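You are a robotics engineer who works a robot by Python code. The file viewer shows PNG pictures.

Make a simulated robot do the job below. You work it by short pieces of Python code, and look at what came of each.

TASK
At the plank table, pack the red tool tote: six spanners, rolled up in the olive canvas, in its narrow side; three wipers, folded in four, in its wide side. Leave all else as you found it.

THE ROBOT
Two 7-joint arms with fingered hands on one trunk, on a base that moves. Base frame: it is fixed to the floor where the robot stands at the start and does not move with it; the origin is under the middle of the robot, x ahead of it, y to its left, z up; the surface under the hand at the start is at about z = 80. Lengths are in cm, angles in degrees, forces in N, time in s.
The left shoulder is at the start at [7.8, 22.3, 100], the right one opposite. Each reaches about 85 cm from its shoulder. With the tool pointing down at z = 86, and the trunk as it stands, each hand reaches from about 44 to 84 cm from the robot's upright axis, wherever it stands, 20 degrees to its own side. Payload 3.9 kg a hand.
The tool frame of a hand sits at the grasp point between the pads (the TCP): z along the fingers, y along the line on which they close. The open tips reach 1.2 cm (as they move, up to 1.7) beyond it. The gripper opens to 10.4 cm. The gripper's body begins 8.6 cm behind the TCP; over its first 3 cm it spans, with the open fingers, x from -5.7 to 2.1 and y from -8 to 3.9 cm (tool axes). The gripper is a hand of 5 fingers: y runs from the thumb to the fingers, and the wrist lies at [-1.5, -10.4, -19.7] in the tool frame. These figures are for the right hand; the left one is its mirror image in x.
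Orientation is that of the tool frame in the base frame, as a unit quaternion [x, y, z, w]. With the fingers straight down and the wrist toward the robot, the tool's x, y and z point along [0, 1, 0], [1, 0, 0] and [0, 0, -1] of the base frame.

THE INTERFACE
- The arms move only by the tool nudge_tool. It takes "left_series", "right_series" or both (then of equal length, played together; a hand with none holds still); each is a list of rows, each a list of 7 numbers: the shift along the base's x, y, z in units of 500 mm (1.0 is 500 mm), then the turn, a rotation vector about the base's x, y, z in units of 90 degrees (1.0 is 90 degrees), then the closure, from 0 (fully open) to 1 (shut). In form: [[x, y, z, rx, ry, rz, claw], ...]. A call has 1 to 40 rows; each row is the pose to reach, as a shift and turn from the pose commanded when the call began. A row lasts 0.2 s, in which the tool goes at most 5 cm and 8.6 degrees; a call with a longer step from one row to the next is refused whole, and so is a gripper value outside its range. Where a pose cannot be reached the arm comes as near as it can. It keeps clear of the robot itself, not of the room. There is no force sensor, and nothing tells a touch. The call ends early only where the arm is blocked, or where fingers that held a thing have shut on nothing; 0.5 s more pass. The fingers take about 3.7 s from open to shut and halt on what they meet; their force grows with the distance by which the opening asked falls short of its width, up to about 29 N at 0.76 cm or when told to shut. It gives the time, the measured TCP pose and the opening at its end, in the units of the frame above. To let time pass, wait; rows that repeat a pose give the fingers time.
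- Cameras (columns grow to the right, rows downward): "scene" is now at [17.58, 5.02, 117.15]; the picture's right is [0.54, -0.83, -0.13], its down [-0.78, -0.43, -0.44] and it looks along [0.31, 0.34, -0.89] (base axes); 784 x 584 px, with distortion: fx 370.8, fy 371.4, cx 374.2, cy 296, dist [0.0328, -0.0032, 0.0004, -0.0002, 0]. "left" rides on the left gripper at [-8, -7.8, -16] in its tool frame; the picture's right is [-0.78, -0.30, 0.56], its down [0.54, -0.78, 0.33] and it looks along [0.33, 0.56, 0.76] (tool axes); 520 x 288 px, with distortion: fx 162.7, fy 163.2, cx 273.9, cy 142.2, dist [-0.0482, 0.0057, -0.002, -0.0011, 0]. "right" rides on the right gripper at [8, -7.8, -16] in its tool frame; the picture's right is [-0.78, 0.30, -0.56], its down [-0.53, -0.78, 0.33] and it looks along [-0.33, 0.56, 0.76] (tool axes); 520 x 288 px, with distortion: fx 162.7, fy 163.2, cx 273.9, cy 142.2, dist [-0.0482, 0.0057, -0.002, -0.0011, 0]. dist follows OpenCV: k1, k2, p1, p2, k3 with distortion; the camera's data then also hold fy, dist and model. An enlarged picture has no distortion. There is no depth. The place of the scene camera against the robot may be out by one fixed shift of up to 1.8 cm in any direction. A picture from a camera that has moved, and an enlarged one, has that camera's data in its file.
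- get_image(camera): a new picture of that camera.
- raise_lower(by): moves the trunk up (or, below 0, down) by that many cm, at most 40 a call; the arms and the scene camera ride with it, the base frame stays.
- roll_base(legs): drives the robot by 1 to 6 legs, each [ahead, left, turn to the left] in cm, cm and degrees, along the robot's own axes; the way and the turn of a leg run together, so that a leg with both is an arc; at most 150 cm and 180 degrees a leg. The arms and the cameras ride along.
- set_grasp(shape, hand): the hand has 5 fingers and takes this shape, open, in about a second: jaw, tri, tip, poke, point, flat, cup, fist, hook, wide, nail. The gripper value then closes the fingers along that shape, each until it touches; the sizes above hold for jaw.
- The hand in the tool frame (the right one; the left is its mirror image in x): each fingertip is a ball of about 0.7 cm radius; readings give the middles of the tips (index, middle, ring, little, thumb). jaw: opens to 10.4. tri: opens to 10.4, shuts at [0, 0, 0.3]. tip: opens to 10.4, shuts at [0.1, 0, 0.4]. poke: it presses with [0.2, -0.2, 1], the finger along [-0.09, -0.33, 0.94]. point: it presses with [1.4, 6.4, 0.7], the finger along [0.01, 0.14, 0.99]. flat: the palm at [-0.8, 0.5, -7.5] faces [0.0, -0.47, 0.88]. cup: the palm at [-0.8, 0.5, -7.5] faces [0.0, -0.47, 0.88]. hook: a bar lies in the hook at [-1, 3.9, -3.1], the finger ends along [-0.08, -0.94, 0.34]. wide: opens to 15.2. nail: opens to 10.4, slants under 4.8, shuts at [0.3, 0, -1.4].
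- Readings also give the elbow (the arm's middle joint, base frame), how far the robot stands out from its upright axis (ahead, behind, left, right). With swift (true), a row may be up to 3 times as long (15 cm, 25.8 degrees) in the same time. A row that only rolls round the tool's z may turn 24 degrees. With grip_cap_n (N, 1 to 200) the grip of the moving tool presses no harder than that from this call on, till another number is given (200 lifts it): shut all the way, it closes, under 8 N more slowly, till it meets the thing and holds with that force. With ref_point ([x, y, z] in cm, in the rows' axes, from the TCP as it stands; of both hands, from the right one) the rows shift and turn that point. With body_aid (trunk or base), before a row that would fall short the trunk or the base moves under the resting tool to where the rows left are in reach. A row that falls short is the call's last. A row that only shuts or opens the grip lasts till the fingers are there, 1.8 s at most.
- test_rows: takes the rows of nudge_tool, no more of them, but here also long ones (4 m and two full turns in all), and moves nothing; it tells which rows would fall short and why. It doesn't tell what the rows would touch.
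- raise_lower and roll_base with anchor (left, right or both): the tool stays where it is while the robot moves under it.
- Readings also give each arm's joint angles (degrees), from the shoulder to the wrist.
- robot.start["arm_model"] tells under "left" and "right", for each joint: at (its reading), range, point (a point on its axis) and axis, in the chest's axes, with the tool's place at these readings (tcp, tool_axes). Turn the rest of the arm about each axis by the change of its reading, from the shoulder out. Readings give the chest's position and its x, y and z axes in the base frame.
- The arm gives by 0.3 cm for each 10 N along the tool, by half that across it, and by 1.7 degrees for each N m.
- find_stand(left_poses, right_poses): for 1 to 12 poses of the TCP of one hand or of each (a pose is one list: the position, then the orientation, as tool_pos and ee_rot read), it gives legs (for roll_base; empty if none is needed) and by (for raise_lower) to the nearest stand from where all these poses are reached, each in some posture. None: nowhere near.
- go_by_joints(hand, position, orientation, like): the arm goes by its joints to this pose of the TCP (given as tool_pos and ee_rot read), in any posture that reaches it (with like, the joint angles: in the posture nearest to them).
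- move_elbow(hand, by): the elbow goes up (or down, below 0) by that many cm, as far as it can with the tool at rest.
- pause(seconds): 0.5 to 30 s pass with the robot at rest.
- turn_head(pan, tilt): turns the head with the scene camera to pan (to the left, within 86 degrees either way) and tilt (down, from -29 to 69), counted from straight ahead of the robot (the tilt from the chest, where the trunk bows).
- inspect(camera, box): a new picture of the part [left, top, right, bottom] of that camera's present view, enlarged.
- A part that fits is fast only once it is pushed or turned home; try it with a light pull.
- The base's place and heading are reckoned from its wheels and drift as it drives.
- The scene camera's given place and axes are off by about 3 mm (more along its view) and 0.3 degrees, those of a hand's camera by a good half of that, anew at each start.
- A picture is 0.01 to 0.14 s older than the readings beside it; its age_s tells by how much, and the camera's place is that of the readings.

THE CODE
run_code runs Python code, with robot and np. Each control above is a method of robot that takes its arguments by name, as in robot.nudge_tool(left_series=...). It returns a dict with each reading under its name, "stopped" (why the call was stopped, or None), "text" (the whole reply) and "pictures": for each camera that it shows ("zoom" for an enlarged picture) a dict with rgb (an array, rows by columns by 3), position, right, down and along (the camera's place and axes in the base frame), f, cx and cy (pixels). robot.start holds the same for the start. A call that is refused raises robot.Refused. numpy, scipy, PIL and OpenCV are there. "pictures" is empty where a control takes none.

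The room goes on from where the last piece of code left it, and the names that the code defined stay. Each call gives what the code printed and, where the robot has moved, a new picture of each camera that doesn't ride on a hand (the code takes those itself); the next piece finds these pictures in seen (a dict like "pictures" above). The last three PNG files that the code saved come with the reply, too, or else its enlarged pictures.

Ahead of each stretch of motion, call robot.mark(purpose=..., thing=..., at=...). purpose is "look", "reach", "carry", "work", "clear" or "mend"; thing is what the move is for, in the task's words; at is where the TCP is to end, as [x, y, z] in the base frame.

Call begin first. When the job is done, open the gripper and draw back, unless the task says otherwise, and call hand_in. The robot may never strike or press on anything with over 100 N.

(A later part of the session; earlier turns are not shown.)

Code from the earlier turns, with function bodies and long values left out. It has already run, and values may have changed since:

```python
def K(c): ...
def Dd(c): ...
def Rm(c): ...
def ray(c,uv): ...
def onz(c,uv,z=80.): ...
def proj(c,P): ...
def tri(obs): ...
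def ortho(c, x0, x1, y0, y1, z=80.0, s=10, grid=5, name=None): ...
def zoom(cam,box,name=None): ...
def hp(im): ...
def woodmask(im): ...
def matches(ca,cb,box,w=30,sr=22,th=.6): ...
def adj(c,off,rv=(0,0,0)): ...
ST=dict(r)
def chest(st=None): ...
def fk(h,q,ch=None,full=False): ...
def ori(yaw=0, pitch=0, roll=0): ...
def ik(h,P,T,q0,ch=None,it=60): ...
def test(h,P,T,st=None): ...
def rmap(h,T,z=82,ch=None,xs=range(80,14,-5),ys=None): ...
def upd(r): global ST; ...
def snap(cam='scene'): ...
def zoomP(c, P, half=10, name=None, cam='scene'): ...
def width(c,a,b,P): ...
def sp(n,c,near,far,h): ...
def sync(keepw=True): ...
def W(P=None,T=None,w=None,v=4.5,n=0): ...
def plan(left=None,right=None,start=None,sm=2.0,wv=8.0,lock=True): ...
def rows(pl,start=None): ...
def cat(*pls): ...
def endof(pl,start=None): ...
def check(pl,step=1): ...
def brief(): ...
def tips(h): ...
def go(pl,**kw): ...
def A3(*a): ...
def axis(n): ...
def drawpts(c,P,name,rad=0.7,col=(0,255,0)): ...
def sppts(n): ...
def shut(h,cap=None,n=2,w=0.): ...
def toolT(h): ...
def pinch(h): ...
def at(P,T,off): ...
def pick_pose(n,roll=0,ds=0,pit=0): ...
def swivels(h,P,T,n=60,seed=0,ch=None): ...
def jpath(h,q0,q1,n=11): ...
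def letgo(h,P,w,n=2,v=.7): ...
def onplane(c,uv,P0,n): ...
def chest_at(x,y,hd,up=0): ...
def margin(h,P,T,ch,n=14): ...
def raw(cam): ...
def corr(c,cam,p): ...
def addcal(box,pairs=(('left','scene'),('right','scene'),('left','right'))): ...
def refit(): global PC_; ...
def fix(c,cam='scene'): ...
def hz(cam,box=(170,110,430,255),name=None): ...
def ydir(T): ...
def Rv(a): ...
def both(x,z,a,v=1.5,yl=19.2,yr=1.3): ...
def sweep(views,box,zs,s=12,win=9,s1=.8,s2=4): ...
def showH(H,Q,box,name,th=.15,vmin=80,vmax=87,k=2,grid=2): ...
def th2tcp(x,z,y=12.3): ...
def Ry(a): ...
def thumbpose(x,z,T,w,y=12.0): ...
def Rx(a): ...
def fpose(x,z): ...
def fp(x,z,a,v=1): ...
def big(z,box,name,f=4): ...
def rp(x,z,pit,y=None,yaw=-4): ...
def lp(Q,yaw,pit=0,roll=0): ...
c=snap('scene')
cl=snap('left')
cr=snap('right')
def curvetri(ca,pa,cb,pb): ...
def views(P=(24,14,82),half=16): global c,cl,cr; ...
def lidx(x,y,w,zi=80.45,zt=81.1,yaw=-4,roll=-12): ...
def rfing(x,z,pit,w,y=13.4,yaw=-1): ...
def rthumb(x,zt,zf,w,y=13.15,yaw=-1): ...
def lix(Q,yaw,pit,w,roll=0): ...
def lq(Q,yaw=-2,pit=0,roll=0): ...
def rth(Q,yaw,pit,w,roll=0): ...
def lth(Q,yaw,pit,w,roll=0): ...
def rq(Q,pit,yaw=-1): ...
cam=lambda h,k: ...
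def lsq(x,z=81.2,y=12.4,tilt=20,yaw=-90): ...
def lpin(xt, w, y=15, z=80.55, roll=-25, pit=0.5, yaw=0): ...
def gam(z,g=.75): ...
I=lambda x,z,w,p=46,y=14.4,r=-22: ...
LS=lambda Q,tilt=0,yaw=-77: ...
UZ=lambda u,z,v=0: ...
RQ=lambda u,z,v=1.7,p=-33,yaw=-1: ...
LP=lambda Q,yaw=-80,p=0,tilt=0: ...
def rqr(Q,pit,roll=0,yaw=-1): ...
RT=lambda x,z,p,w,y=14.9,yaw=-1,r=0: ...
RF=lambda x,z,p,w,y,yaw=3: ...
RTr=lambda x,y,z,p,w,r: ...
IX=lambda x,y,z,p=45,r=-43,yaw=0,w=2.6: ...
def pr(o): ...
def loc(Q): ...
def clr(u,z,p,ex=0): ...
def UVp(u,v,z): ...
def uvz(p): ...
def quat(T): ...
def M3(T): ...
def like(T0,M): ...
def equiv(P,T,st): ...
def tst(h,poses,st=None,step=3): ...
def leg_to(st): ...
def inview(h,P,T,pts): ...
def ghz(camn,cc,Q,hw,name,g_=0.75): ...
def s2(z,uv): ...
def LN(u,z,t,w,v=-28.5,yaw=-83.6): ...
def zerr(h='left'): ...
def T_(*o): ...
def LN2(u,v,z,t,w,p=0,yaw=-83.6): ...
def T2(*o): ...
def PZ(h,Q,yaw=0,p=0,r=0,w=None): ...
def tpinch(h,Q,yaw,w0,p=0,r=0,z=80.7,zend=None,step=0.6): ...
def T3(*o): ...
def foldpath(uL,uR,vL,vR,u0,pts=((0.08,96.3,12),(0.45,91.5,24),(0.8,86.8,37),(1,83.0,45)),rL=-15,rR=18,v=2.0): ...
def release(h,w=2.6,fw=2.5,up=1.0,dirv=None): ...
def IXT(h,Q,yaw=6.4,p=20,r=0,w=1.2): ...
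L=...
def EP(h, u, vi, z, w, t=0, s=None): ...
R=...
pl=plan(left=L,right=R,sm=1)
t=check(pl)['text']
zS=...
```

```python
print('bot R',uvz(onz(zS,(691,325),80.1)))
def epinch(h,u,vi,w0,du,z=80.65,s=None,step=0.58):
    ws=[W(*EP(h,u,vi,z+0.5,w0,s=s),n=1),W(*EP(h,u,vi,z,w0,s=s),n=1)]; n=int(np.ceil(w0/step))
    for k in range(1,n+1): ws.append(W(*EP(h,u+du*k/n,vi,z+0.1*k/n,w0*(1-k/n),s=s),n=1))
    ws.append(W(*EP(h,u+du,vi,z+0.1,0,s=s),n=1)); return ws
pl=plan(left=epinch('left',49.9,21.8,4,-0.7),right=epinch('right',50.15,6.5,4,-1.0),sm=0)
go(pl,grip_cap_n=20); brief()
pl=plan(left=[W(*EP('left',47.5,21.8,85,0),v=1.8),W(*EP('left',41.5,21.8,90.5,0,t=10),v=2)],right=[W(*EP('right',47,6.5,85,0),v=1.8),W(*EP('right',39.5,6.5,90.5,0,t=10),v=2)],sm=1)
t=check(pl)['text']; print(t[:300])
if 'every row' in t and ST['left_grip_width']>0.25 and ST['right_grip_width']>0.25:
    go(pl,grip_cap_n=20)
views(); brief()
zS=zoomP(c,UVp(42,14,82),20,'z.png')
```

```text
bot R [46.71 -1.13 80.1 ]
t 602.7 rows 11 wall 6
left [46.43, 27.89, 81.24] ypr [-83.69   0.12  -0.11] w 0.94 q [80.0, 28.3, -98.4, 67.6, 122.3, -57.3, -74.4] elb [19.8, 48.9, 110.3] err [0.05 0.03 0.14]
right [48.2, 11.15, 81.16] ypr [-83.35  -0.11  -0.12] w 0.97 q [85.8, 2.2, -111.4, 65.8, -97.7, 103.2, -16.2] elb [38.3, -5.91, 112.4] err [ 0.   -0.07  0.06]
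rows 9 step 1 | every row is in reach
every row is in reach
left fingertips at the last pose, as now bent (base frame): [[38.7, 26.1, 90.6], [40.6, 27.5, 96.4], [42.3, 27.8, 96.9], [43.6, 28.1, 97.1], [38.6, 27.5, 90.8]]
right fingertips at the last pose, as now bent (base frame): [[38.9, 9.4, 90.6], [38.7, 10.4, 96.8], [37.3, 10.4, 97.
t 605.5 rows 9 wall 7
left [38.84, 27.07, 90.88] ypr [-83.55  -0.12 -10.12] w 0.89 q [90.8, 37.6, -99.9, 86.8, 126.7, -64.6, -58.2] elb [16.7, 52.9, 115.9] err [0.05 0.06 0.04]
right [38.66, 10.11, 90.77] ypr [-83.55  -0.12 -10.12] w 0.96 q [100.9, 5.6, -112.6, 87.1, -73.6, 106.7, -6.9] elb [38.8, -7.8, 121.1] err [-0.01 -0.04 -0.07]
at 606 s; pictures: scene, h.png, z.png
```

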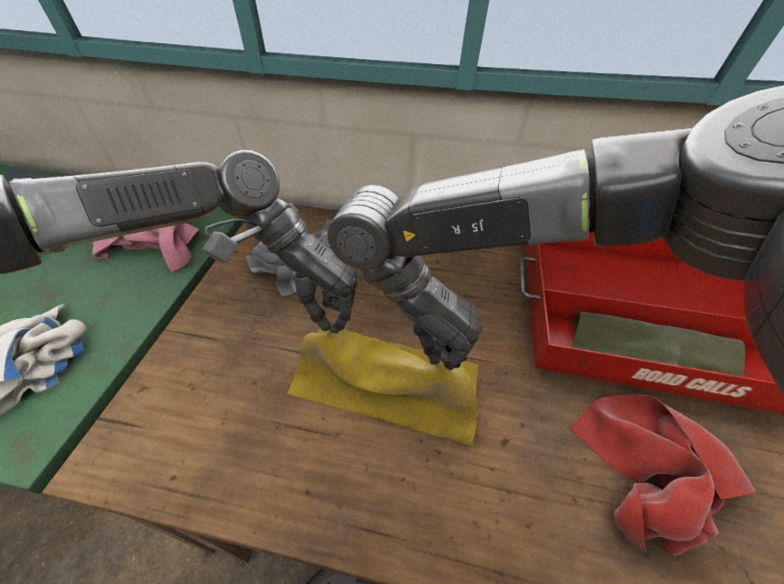

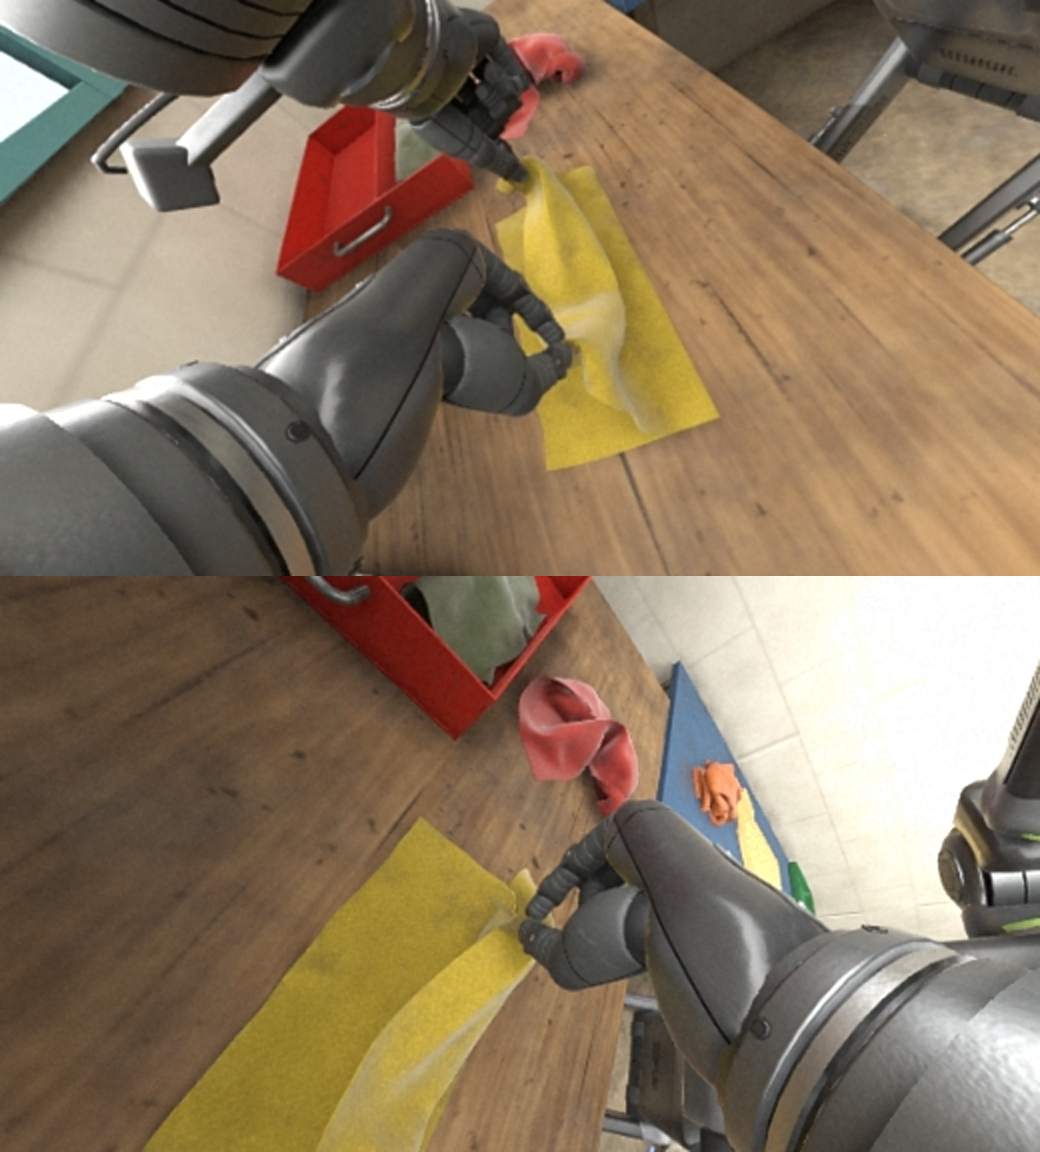

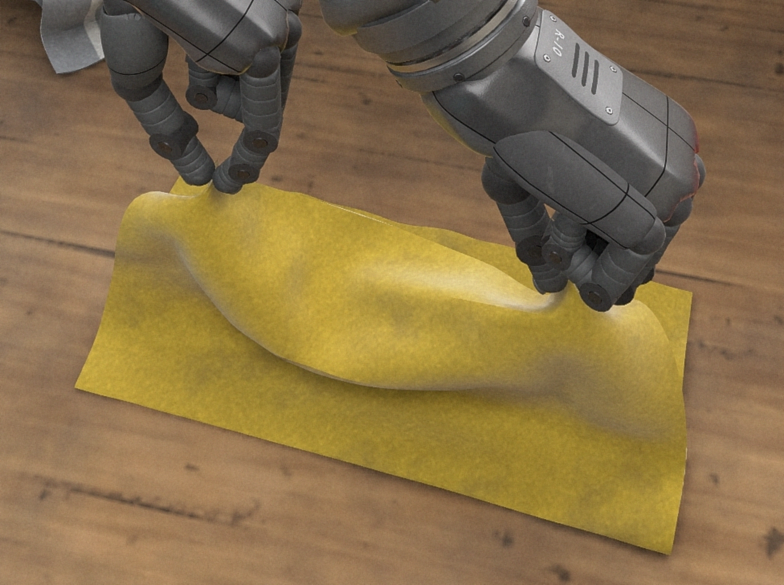

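```python
bL=uvz(onz(cl,(273.5,235),80.1)); bR=uvz(onz(cr,(210,121.5),80.1)); print(bL,bR,uvz(onz(zS,(75,388),80.3)),uvz(onz(zS,(671,554),80.3)))
L=[W(*EP('left',36.5,21.8,95,0,t=10),v=2),W(*EP('left',33,21.8,93,0,t=10),v=1.8),W(*EP('left',36,21.8,89.5,0,t=10),v=1.8)]
R=[W(*EP('right',34.3,6.2,95.6,0,t=10),v=2),W(*EP('right',30.3,6.0,92.8,0,t=10),v=1.8),W(*EP('right',33.5,6.0,89.3,0,t=10),v=1.8)]
pl=plan(left=L,right=R,sm=1)
t=check(pl)['text']; print(t[:300])
if 'every row' in t:
    go(pl,grip_cap_n=20); views(); brief()
    zS=zoomP(c,UVp(40,14,82),20,'z.png')
```

```text
[48.9  27.56 80.1 ] [46.92 -1.01 80.1 ] [34.33 28.62 80.3 ] [32.62 -0.69 80.3 ]
rows 10 step 1 | every row is in reach
every row is in reach
left fingertips at the last pose, as now bent (base frame): [[33.3, 25.5, 89.6], [35.1, 26.9, 95.4], [36.9, 27.2, 95.9], [38.1, 27.4, 96.1], [33.2, 26.9, 89.8]]
right fingertips at the last pose, as now bent (base frame): [[33.0, 8.4, 89.4], [32.8, 9.3, 95.6], [31.4, 9.2, 96.5]
t 608.1 rows 10 wall 7
left [33.32, 26.38, 89.84] ypr [-83.65  -0.24 -10.24] w 0.89 q [90.8, 44.5, -101.9, 100.8, 122.7, -58.9, -52.7] elb [13.6, 55.3, 115.8] err [-0.01 -0.02 -0.  ]
right [32.69, 9.0, 89.6] ypr [-83.55  -0.12 -10.12] w 0.94 q [102.9, 5.0, -115.2, 99.0, -69.1, 100.5, 3.5] elb [38.6, -7.5, 122.1] err [-0.07  0.01 -0.04]
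at 609 s; pictures: scene, h.png, z.png
```

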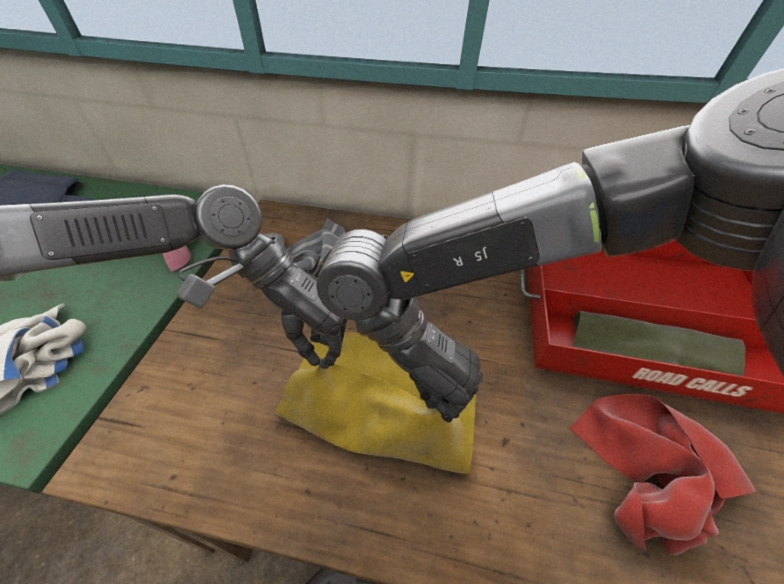

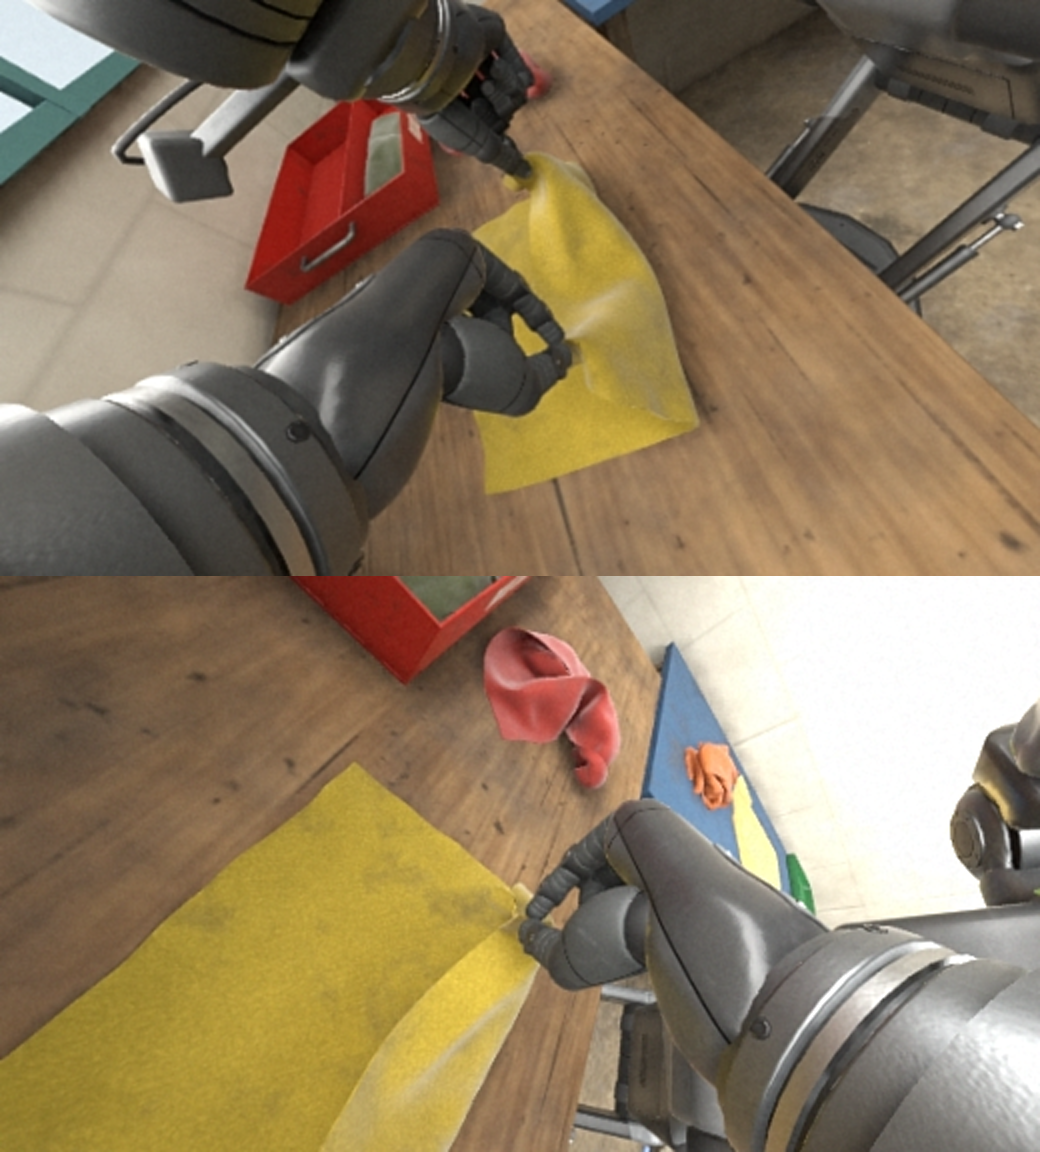

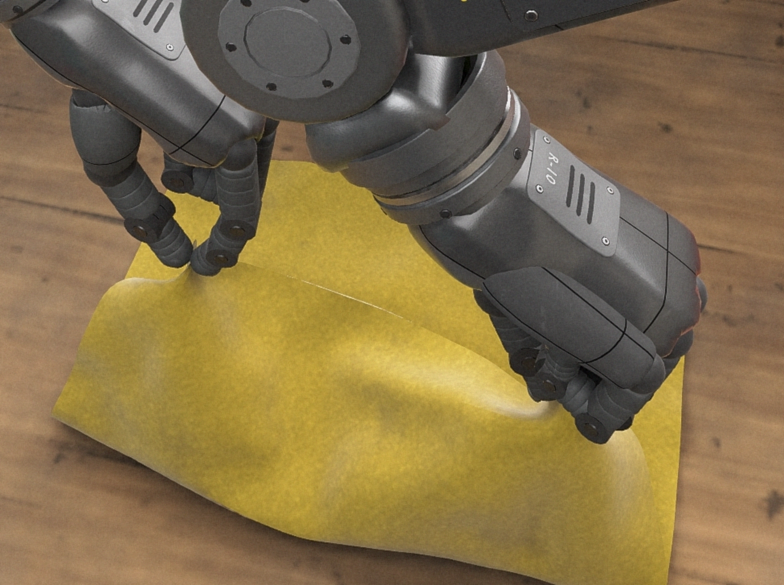

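```python
bL=uvz(onz(cl,(243,247),80.1)); bR=uvz(onz(cr,(177,93),80.1)); print(bL,bR)
def lay(h,uf,vi,u0):
    return [W(*EP(h,u0+(uf-u0)*0.5,vi,86.3,0,t=6),v=2),W(*EP(h,uf-1.2,vi,83,0,t=2),v=1.6),W(*EP(h,uf,vi,81.6,0),v=0.9)]
def opn(h,uf,vi):
    return [W(*EP(h,uf,vi,81.5,1.6),n=1),W(*EP(h,uf,vi,81.5,2.3),n=1),W(*EP(h,uf,vi,81.6,3.0),n=1),W(*EP(h,uf,vi,82,3.6),n=1),W(*EP(h,uf,vi,87,3.6),v=2)]
ufL=bL[0]+(bR[0]-bL[0])*0.2-1.7; ufR=bR[0]+(bL[0]-bR[0])*0.2-1.8; vL=bL[1]-6.75; vR=bR[1]+6.8
print(ufL,ufR,vL,vR)
pl=plan(left=lay('left',ufL,vL,36),right=lay('right',ufR,vR,33.5),sm=1)
go(pl,grip_cap_n=20)
pl=plan(left=opn('left',ufL,vL),right=opn('right',ufR,vR),sm=0)
go(pl); views(); brief()
zS=zoomP(c,UVp(40,14,82),20,'z.png')
```

```text
[48.8 27.6 80.1] [47.01 -1.17 80.1 ]
46.742 45.568 20.85 5.63
t 611.2 rows 11 wall 8
t 613.7 rows 9 wall 7
left [43.9, 28.48, 87.38] ypr [-83.69  -0.01   0.11] w 3.44 q [87.1, 35.3, -99.5, 80.2, 122.4, -57.9, -67.2] elb [17.6, 52.0, 114.2] err [0.05 0.05 0.03]
right [44.89, 8.15, 87.25] ypr [-83.46  -0.22  -0.13] w 3.64 q [101.1, 6.6, -120.6, 84.6, -82.6, 98.6, -7.9] elb [39.0, -8.5, 121.0] err [-0.05 -0.02 -0.1 ]
at 614 s; pictures: scene, h.png, z.png
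```

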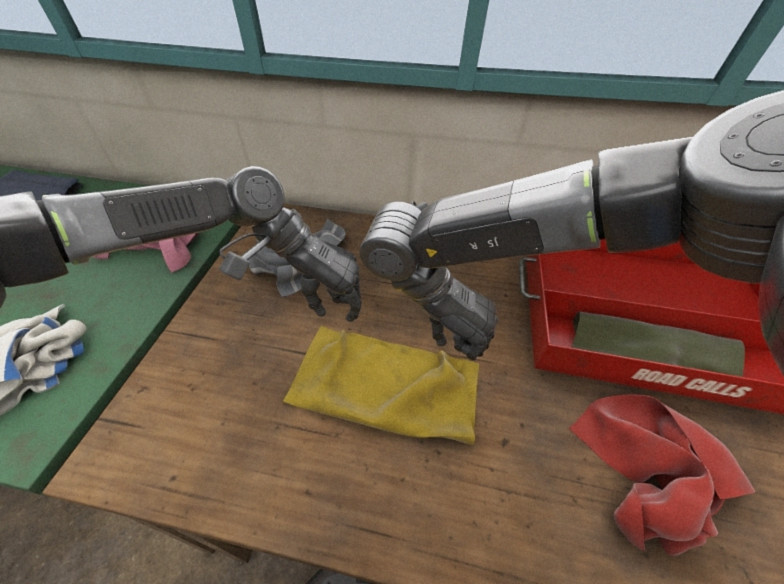

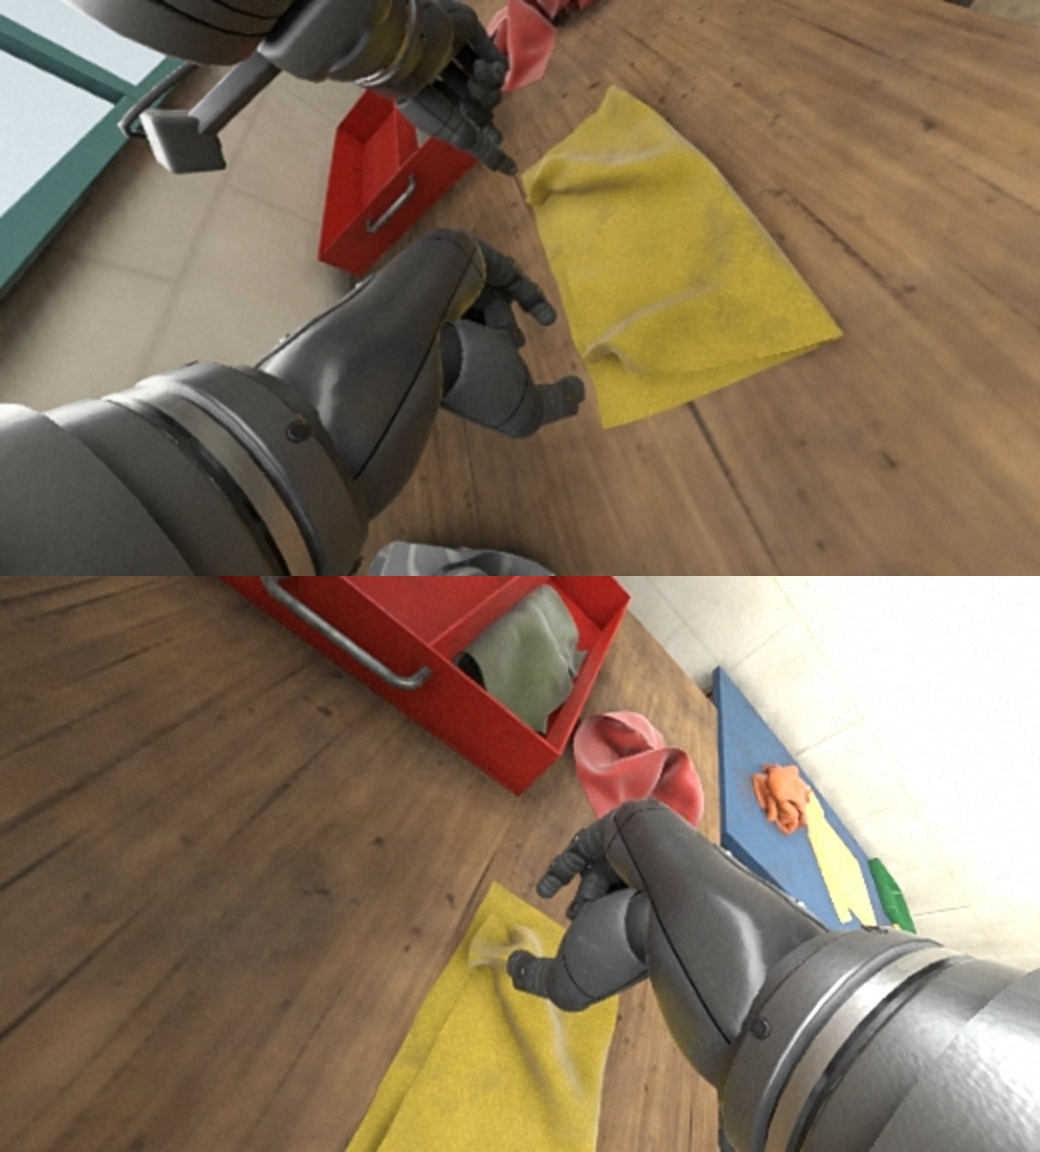

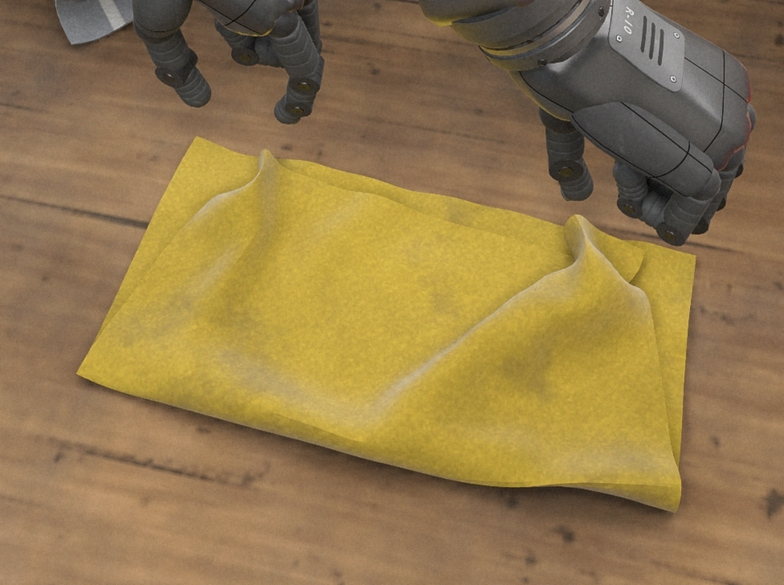

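```python
zl=ghz('left',cl,UVp(45,23,81),45,'l.png',1.1); zr=ghz('right',cr,UVp(45,4,81),45,'r.png',1.1)
zS2=zoomP(c,UVp(44,23,81),7,'z.png')
```

```text
at 614 s; pictures: l.png, r.png, z.png
```

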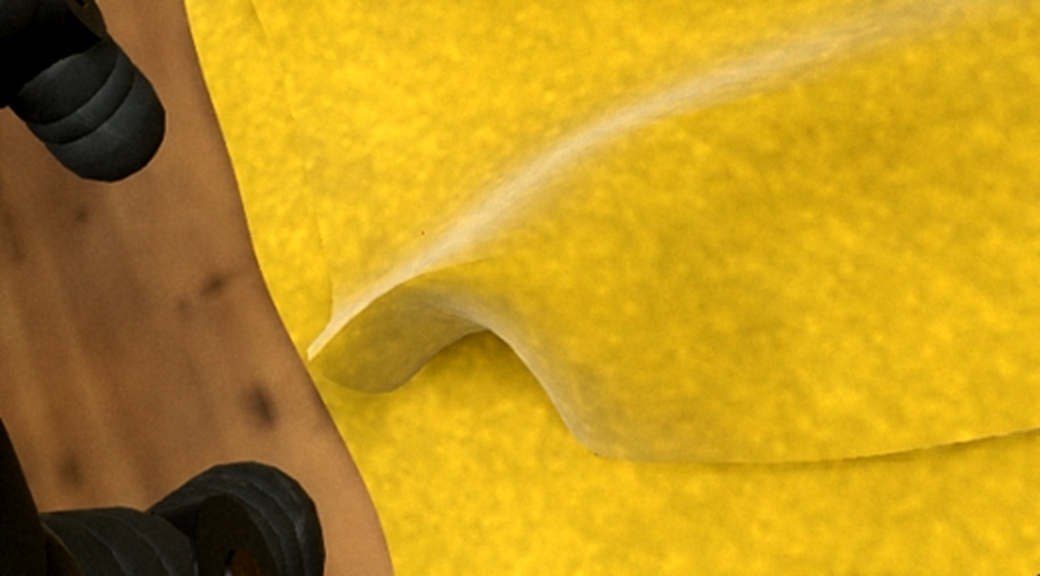

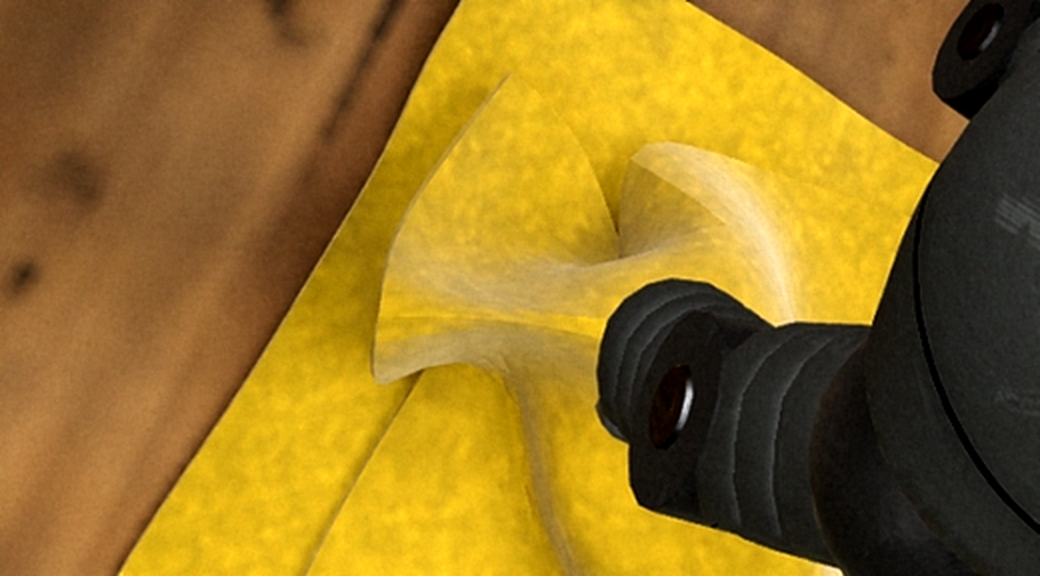

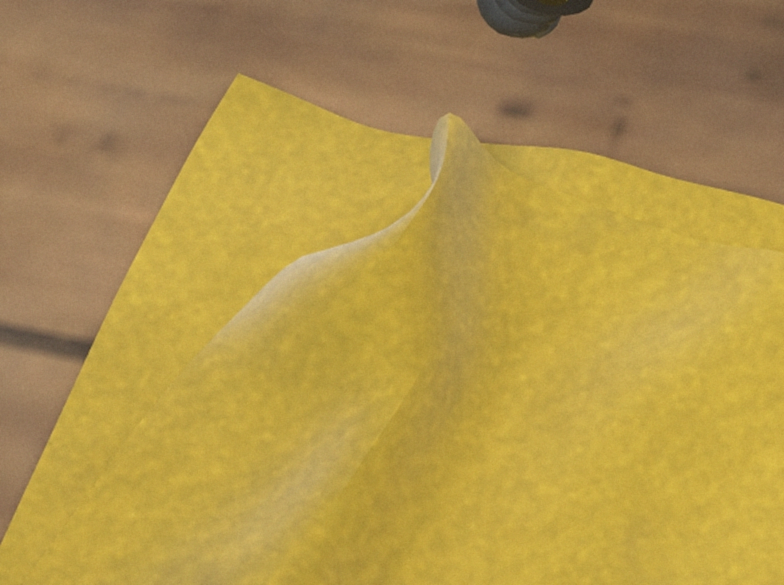

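```python
fl=uvz(onz(zS,(77,374),80.3)); fr=uvz(onz(zS,(678,512),80.8)); fm=uvz(onz(zS,(370,460),80.6)); print(fl,fr,fm)
cu=((fl[0]+fr[0]+2*fm[0])/4+47.9)/2; cv=(fl[1]+fr[1]+27.6-1.17)/4; print(cu,cv)
Qc=UVp(cu,cv,0); yawc=-83.6-3.0
robot.mark(purpose="reach",thing="yellow wiper",at=list(np.round(Qc+[0,0,81],1)))
L=[W(*PZ('left',UVp(50,35,93),-40,0,-20,3.5),v=3)]
R=[W(*PZ('right',Qc+[0,0,84],yawc,0,0,5.6),v=1.6)]
pl=plan(left=L,right=R)
t=check(pl)['text']; print(t[:300])
if 'every row' in t:
    go(pl)
    pl=plan(right=tpinch('right',Qc,yawc,5.6,z=80.7,zend=80.8),sm=0); go(pl,grip_cap_n=20)
    views(); brief(); zS=zoomP(c,UVp(40,14,82),20,'z.png')
```

```text
[33.1  28.77 80.3 ] [32.62 -0.83 80.8 ] [31.95 13.46 80.6 ]
40.1525 13.592500000000001
rows 10 step 1 | every row is in reach
every row is in reach
left fingertips at the last pose, as now bent (base frame): [[47.7, 38.7, 93.0], [47.2, 42.6, 97.5], [48.1, 44.1, 97.7], [48.8, 45.2, 97.9], [43.9, 42.0, 93.1]]
right fingertips at the last pose, as now bent (base frame): [[38.5, 15.4, 83.9], [37.5, 18.3, 89.0], [35.8, 18.5, 89
t 616.1 rows 10 wall 2
t 622.1 rows 15 wall 17
left [45.89, 40.47, 93.36] ypr [-40.01   0.07 -20.06] w 3.44 q [92.5, 45.4, -100.3, 69.4, 132.4, -60.7, -38.4] elb [13.2, 55.6, 116.5] err [0.03 0.02 0.03]
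right [38.38, 17.89, 81.15] ypr [-86.68  -0.35   0.22] w 1.06 q [79.6, -7.1, -103.4, 68.5, -98.1, 111.8, 0.1] elb [35.8, -1.0, 109.2] err [-0.01 -0.09  0.  ]
at 622 s; pictures: scene, h.png, z.png
```

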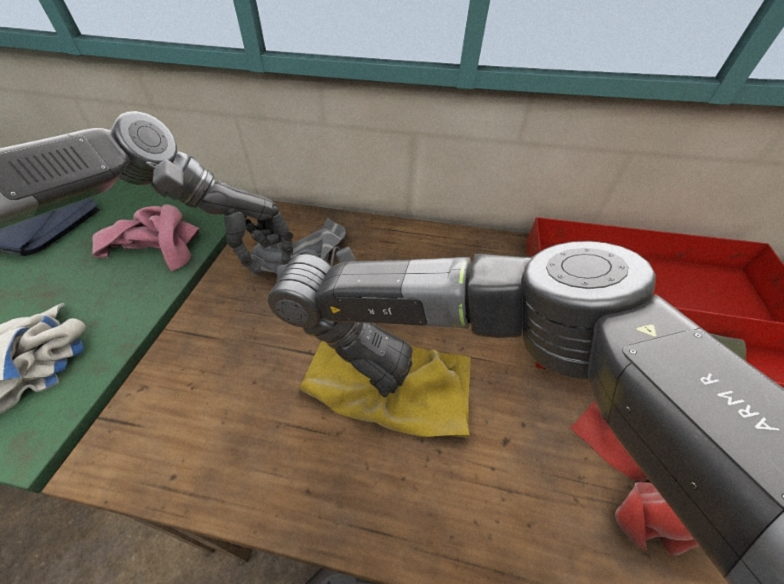

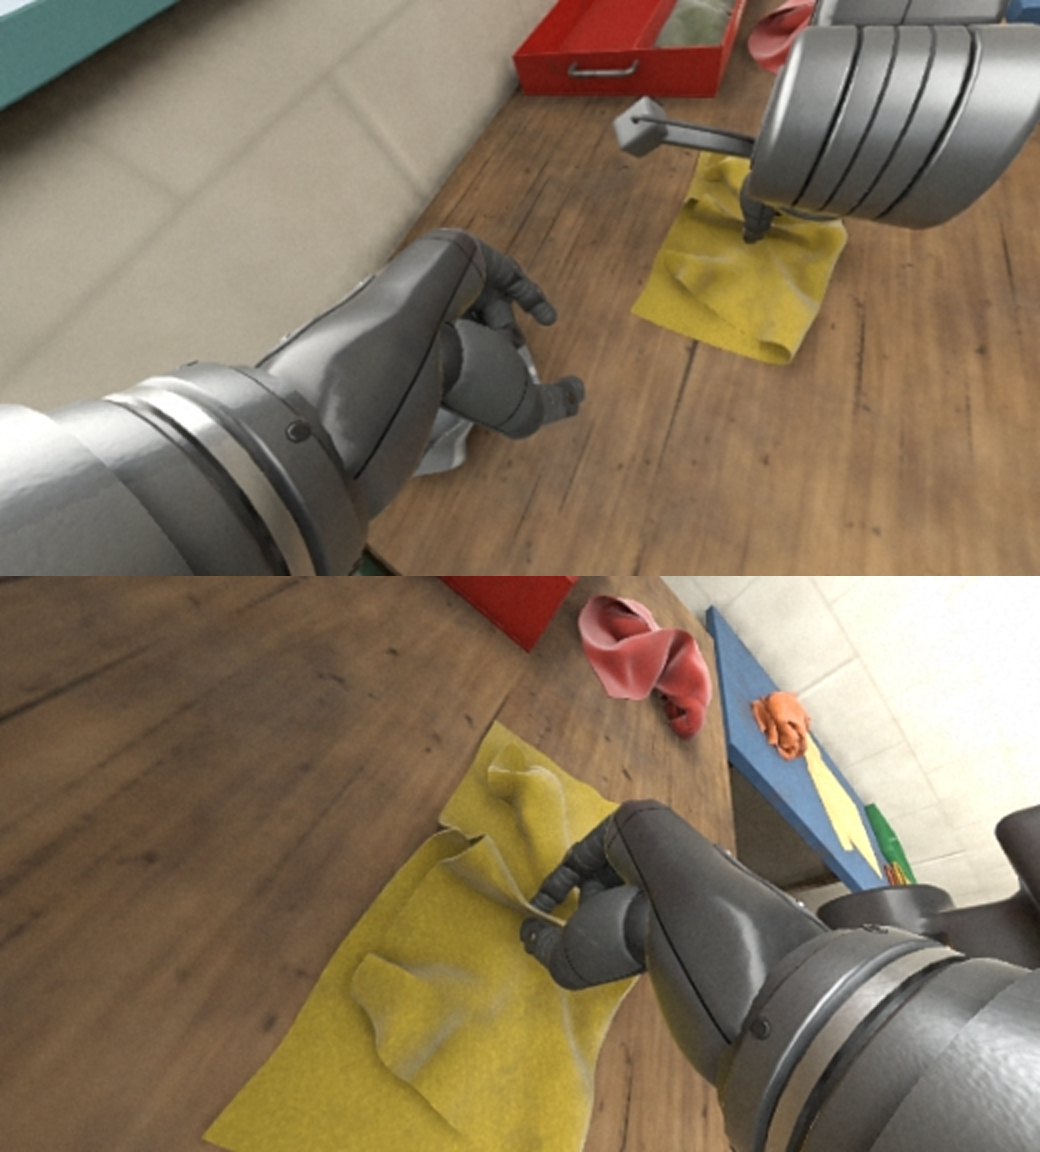

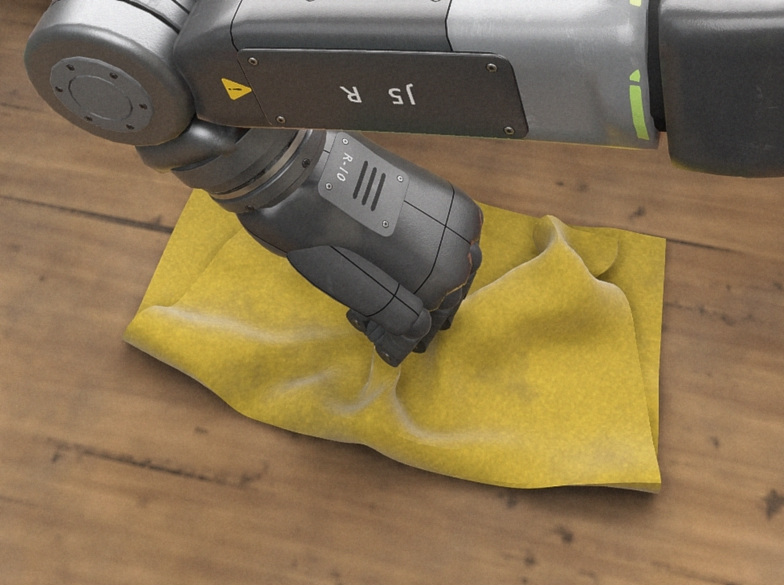

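```python
robot.mark(purpose="work",thing="yellow wiper",at=list(np.round(Qc+[0,0,88],1)))
pl=plan(right=[W(*PZ('right',Qc+[0,0,88],yawc+4,0,0,0),v=1.5)],sm=0); go(pl,grip_cap_n=20)
views(); brief(); zS=zoomP(c,UVp(40,14,83),20,'z.png'); zl=ghz('left',cl,UVp(41,14,83),70,'l.png',0.9)
```

```text
t 623.6 rows 5 wall 4
left [45.91, 40.47, 93.34] ypr [-40.01   0.07 -20.06] w 3.44 q [92.5, 45.4, -100.3, 69.4, 132.4, -60.6, -38.4] elb [13.2, 55.6, 116.5] err [0.05 0.02 0.01]
right [38.36, 17.95, 88.25] ypr [-82.55  -0.11  -0.12] w 0.79 q [88.8, -5.4, -101.7, 75.9, -91.2, 115.1, -0.6] elb [37.0, -1.7, 114.4] err [-0.03 -0.03 -0.1 ]
at 624 s; pictures: scene, h.png, z.png, l.png
```

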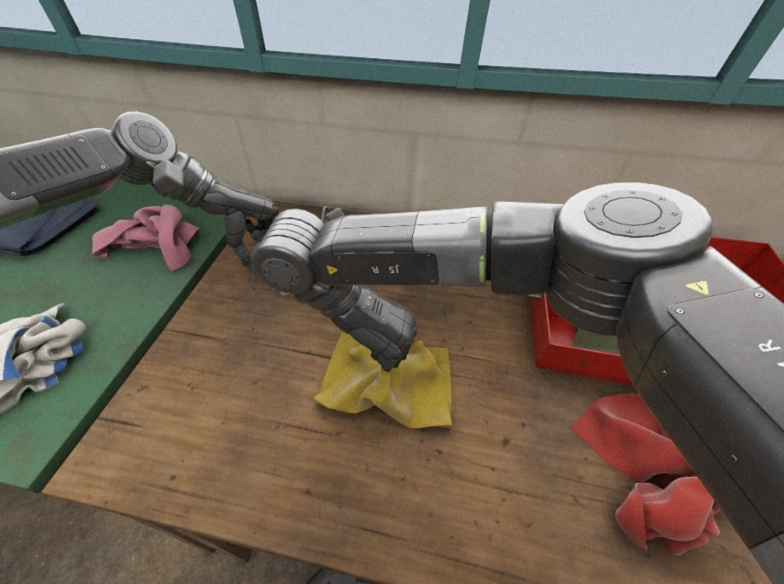

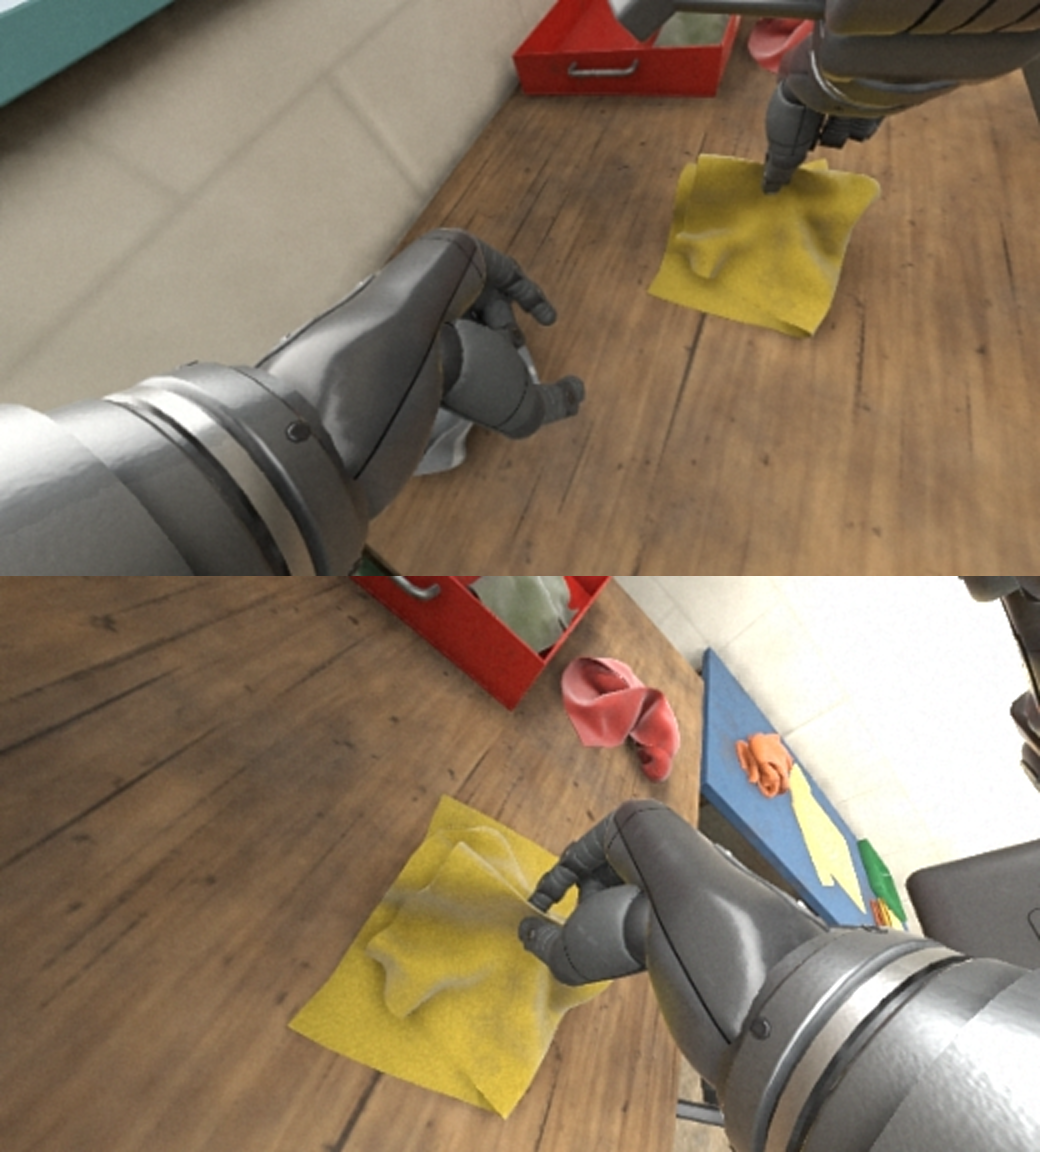

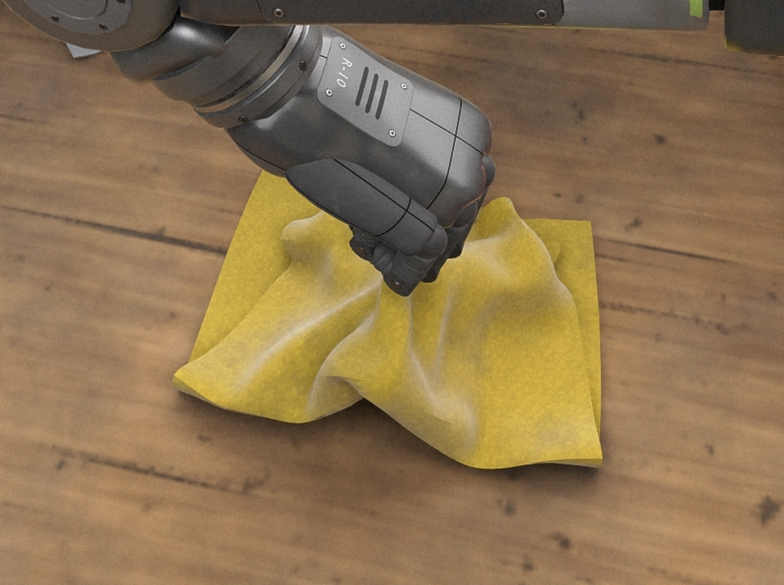

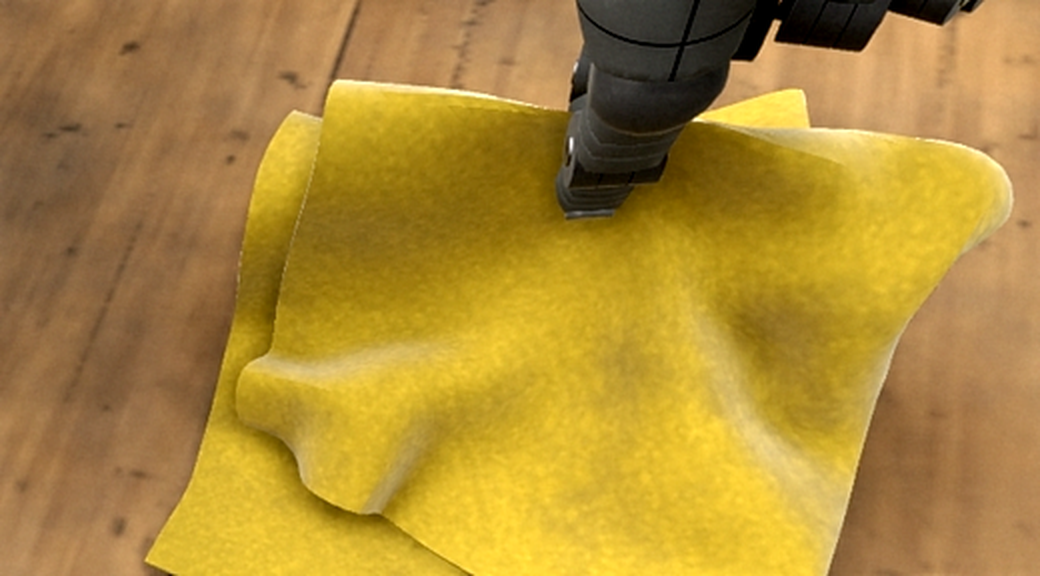

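```python
robot.mark(purpose="carry",thing="yellow wiper",at=list(np.round(UVp(69,-18,83),1)))
pl=plan(right=[W(*PZ('right',UVp(41.5,12,95),-72,0,0,0),v=2),W(*PZ('right',UVp(47,6,100),-40,-3,0,0),v=2.5),W(*PZ('right',UVp(57,-4,101),-5,-10,0,0),v=2.5)],wv=7)
t=check(pl)['text']; print(t[:300])
if 'every row' in t:
    go(pl,grip_cap_n=20); views(); brief()
    zS=zoomP(c,UVp(57,-4,93),15,'z.png'); zl=ghz('left',cl,UVp(57,-4,94),60,'l.png',0.9)
```

```text
rows 16 step 1 | every row is in reach
every row is in reach
right fingertips at the last pose, as now bent (base frame): [[58.0, 2.5, 101.2], [55.7, 1.5, 107.1], [55.1, 0.0, 107.7], [54.9, -1.2, 108.1], [56.4, 2.5, 101.1]]
t 627.3 rows 16 wall 11
left [45.91, 40.43, 93.36] ypr [-40.01   0.07 -20.06] w 3.44 q [92.2, 45.4, -100.3, 69.1, 132.5, -60.7, -38.7] elb [13.2, 55.6, 116.6] err [ 0.05 -0.02  0.03]
right [57.04, 2.31, 101.29] ypr [ -4.8  -10.15   0.02] w 0.79 q [119.4, 36.5, -120.8, 109.4, -123.3, 72.8, -79.2] elb [35.8, -26.0, 128.5] err [ 0.01 -0.07 -0.05]
at 628 s; pictures: scene, h.png, z.png, l.png
```

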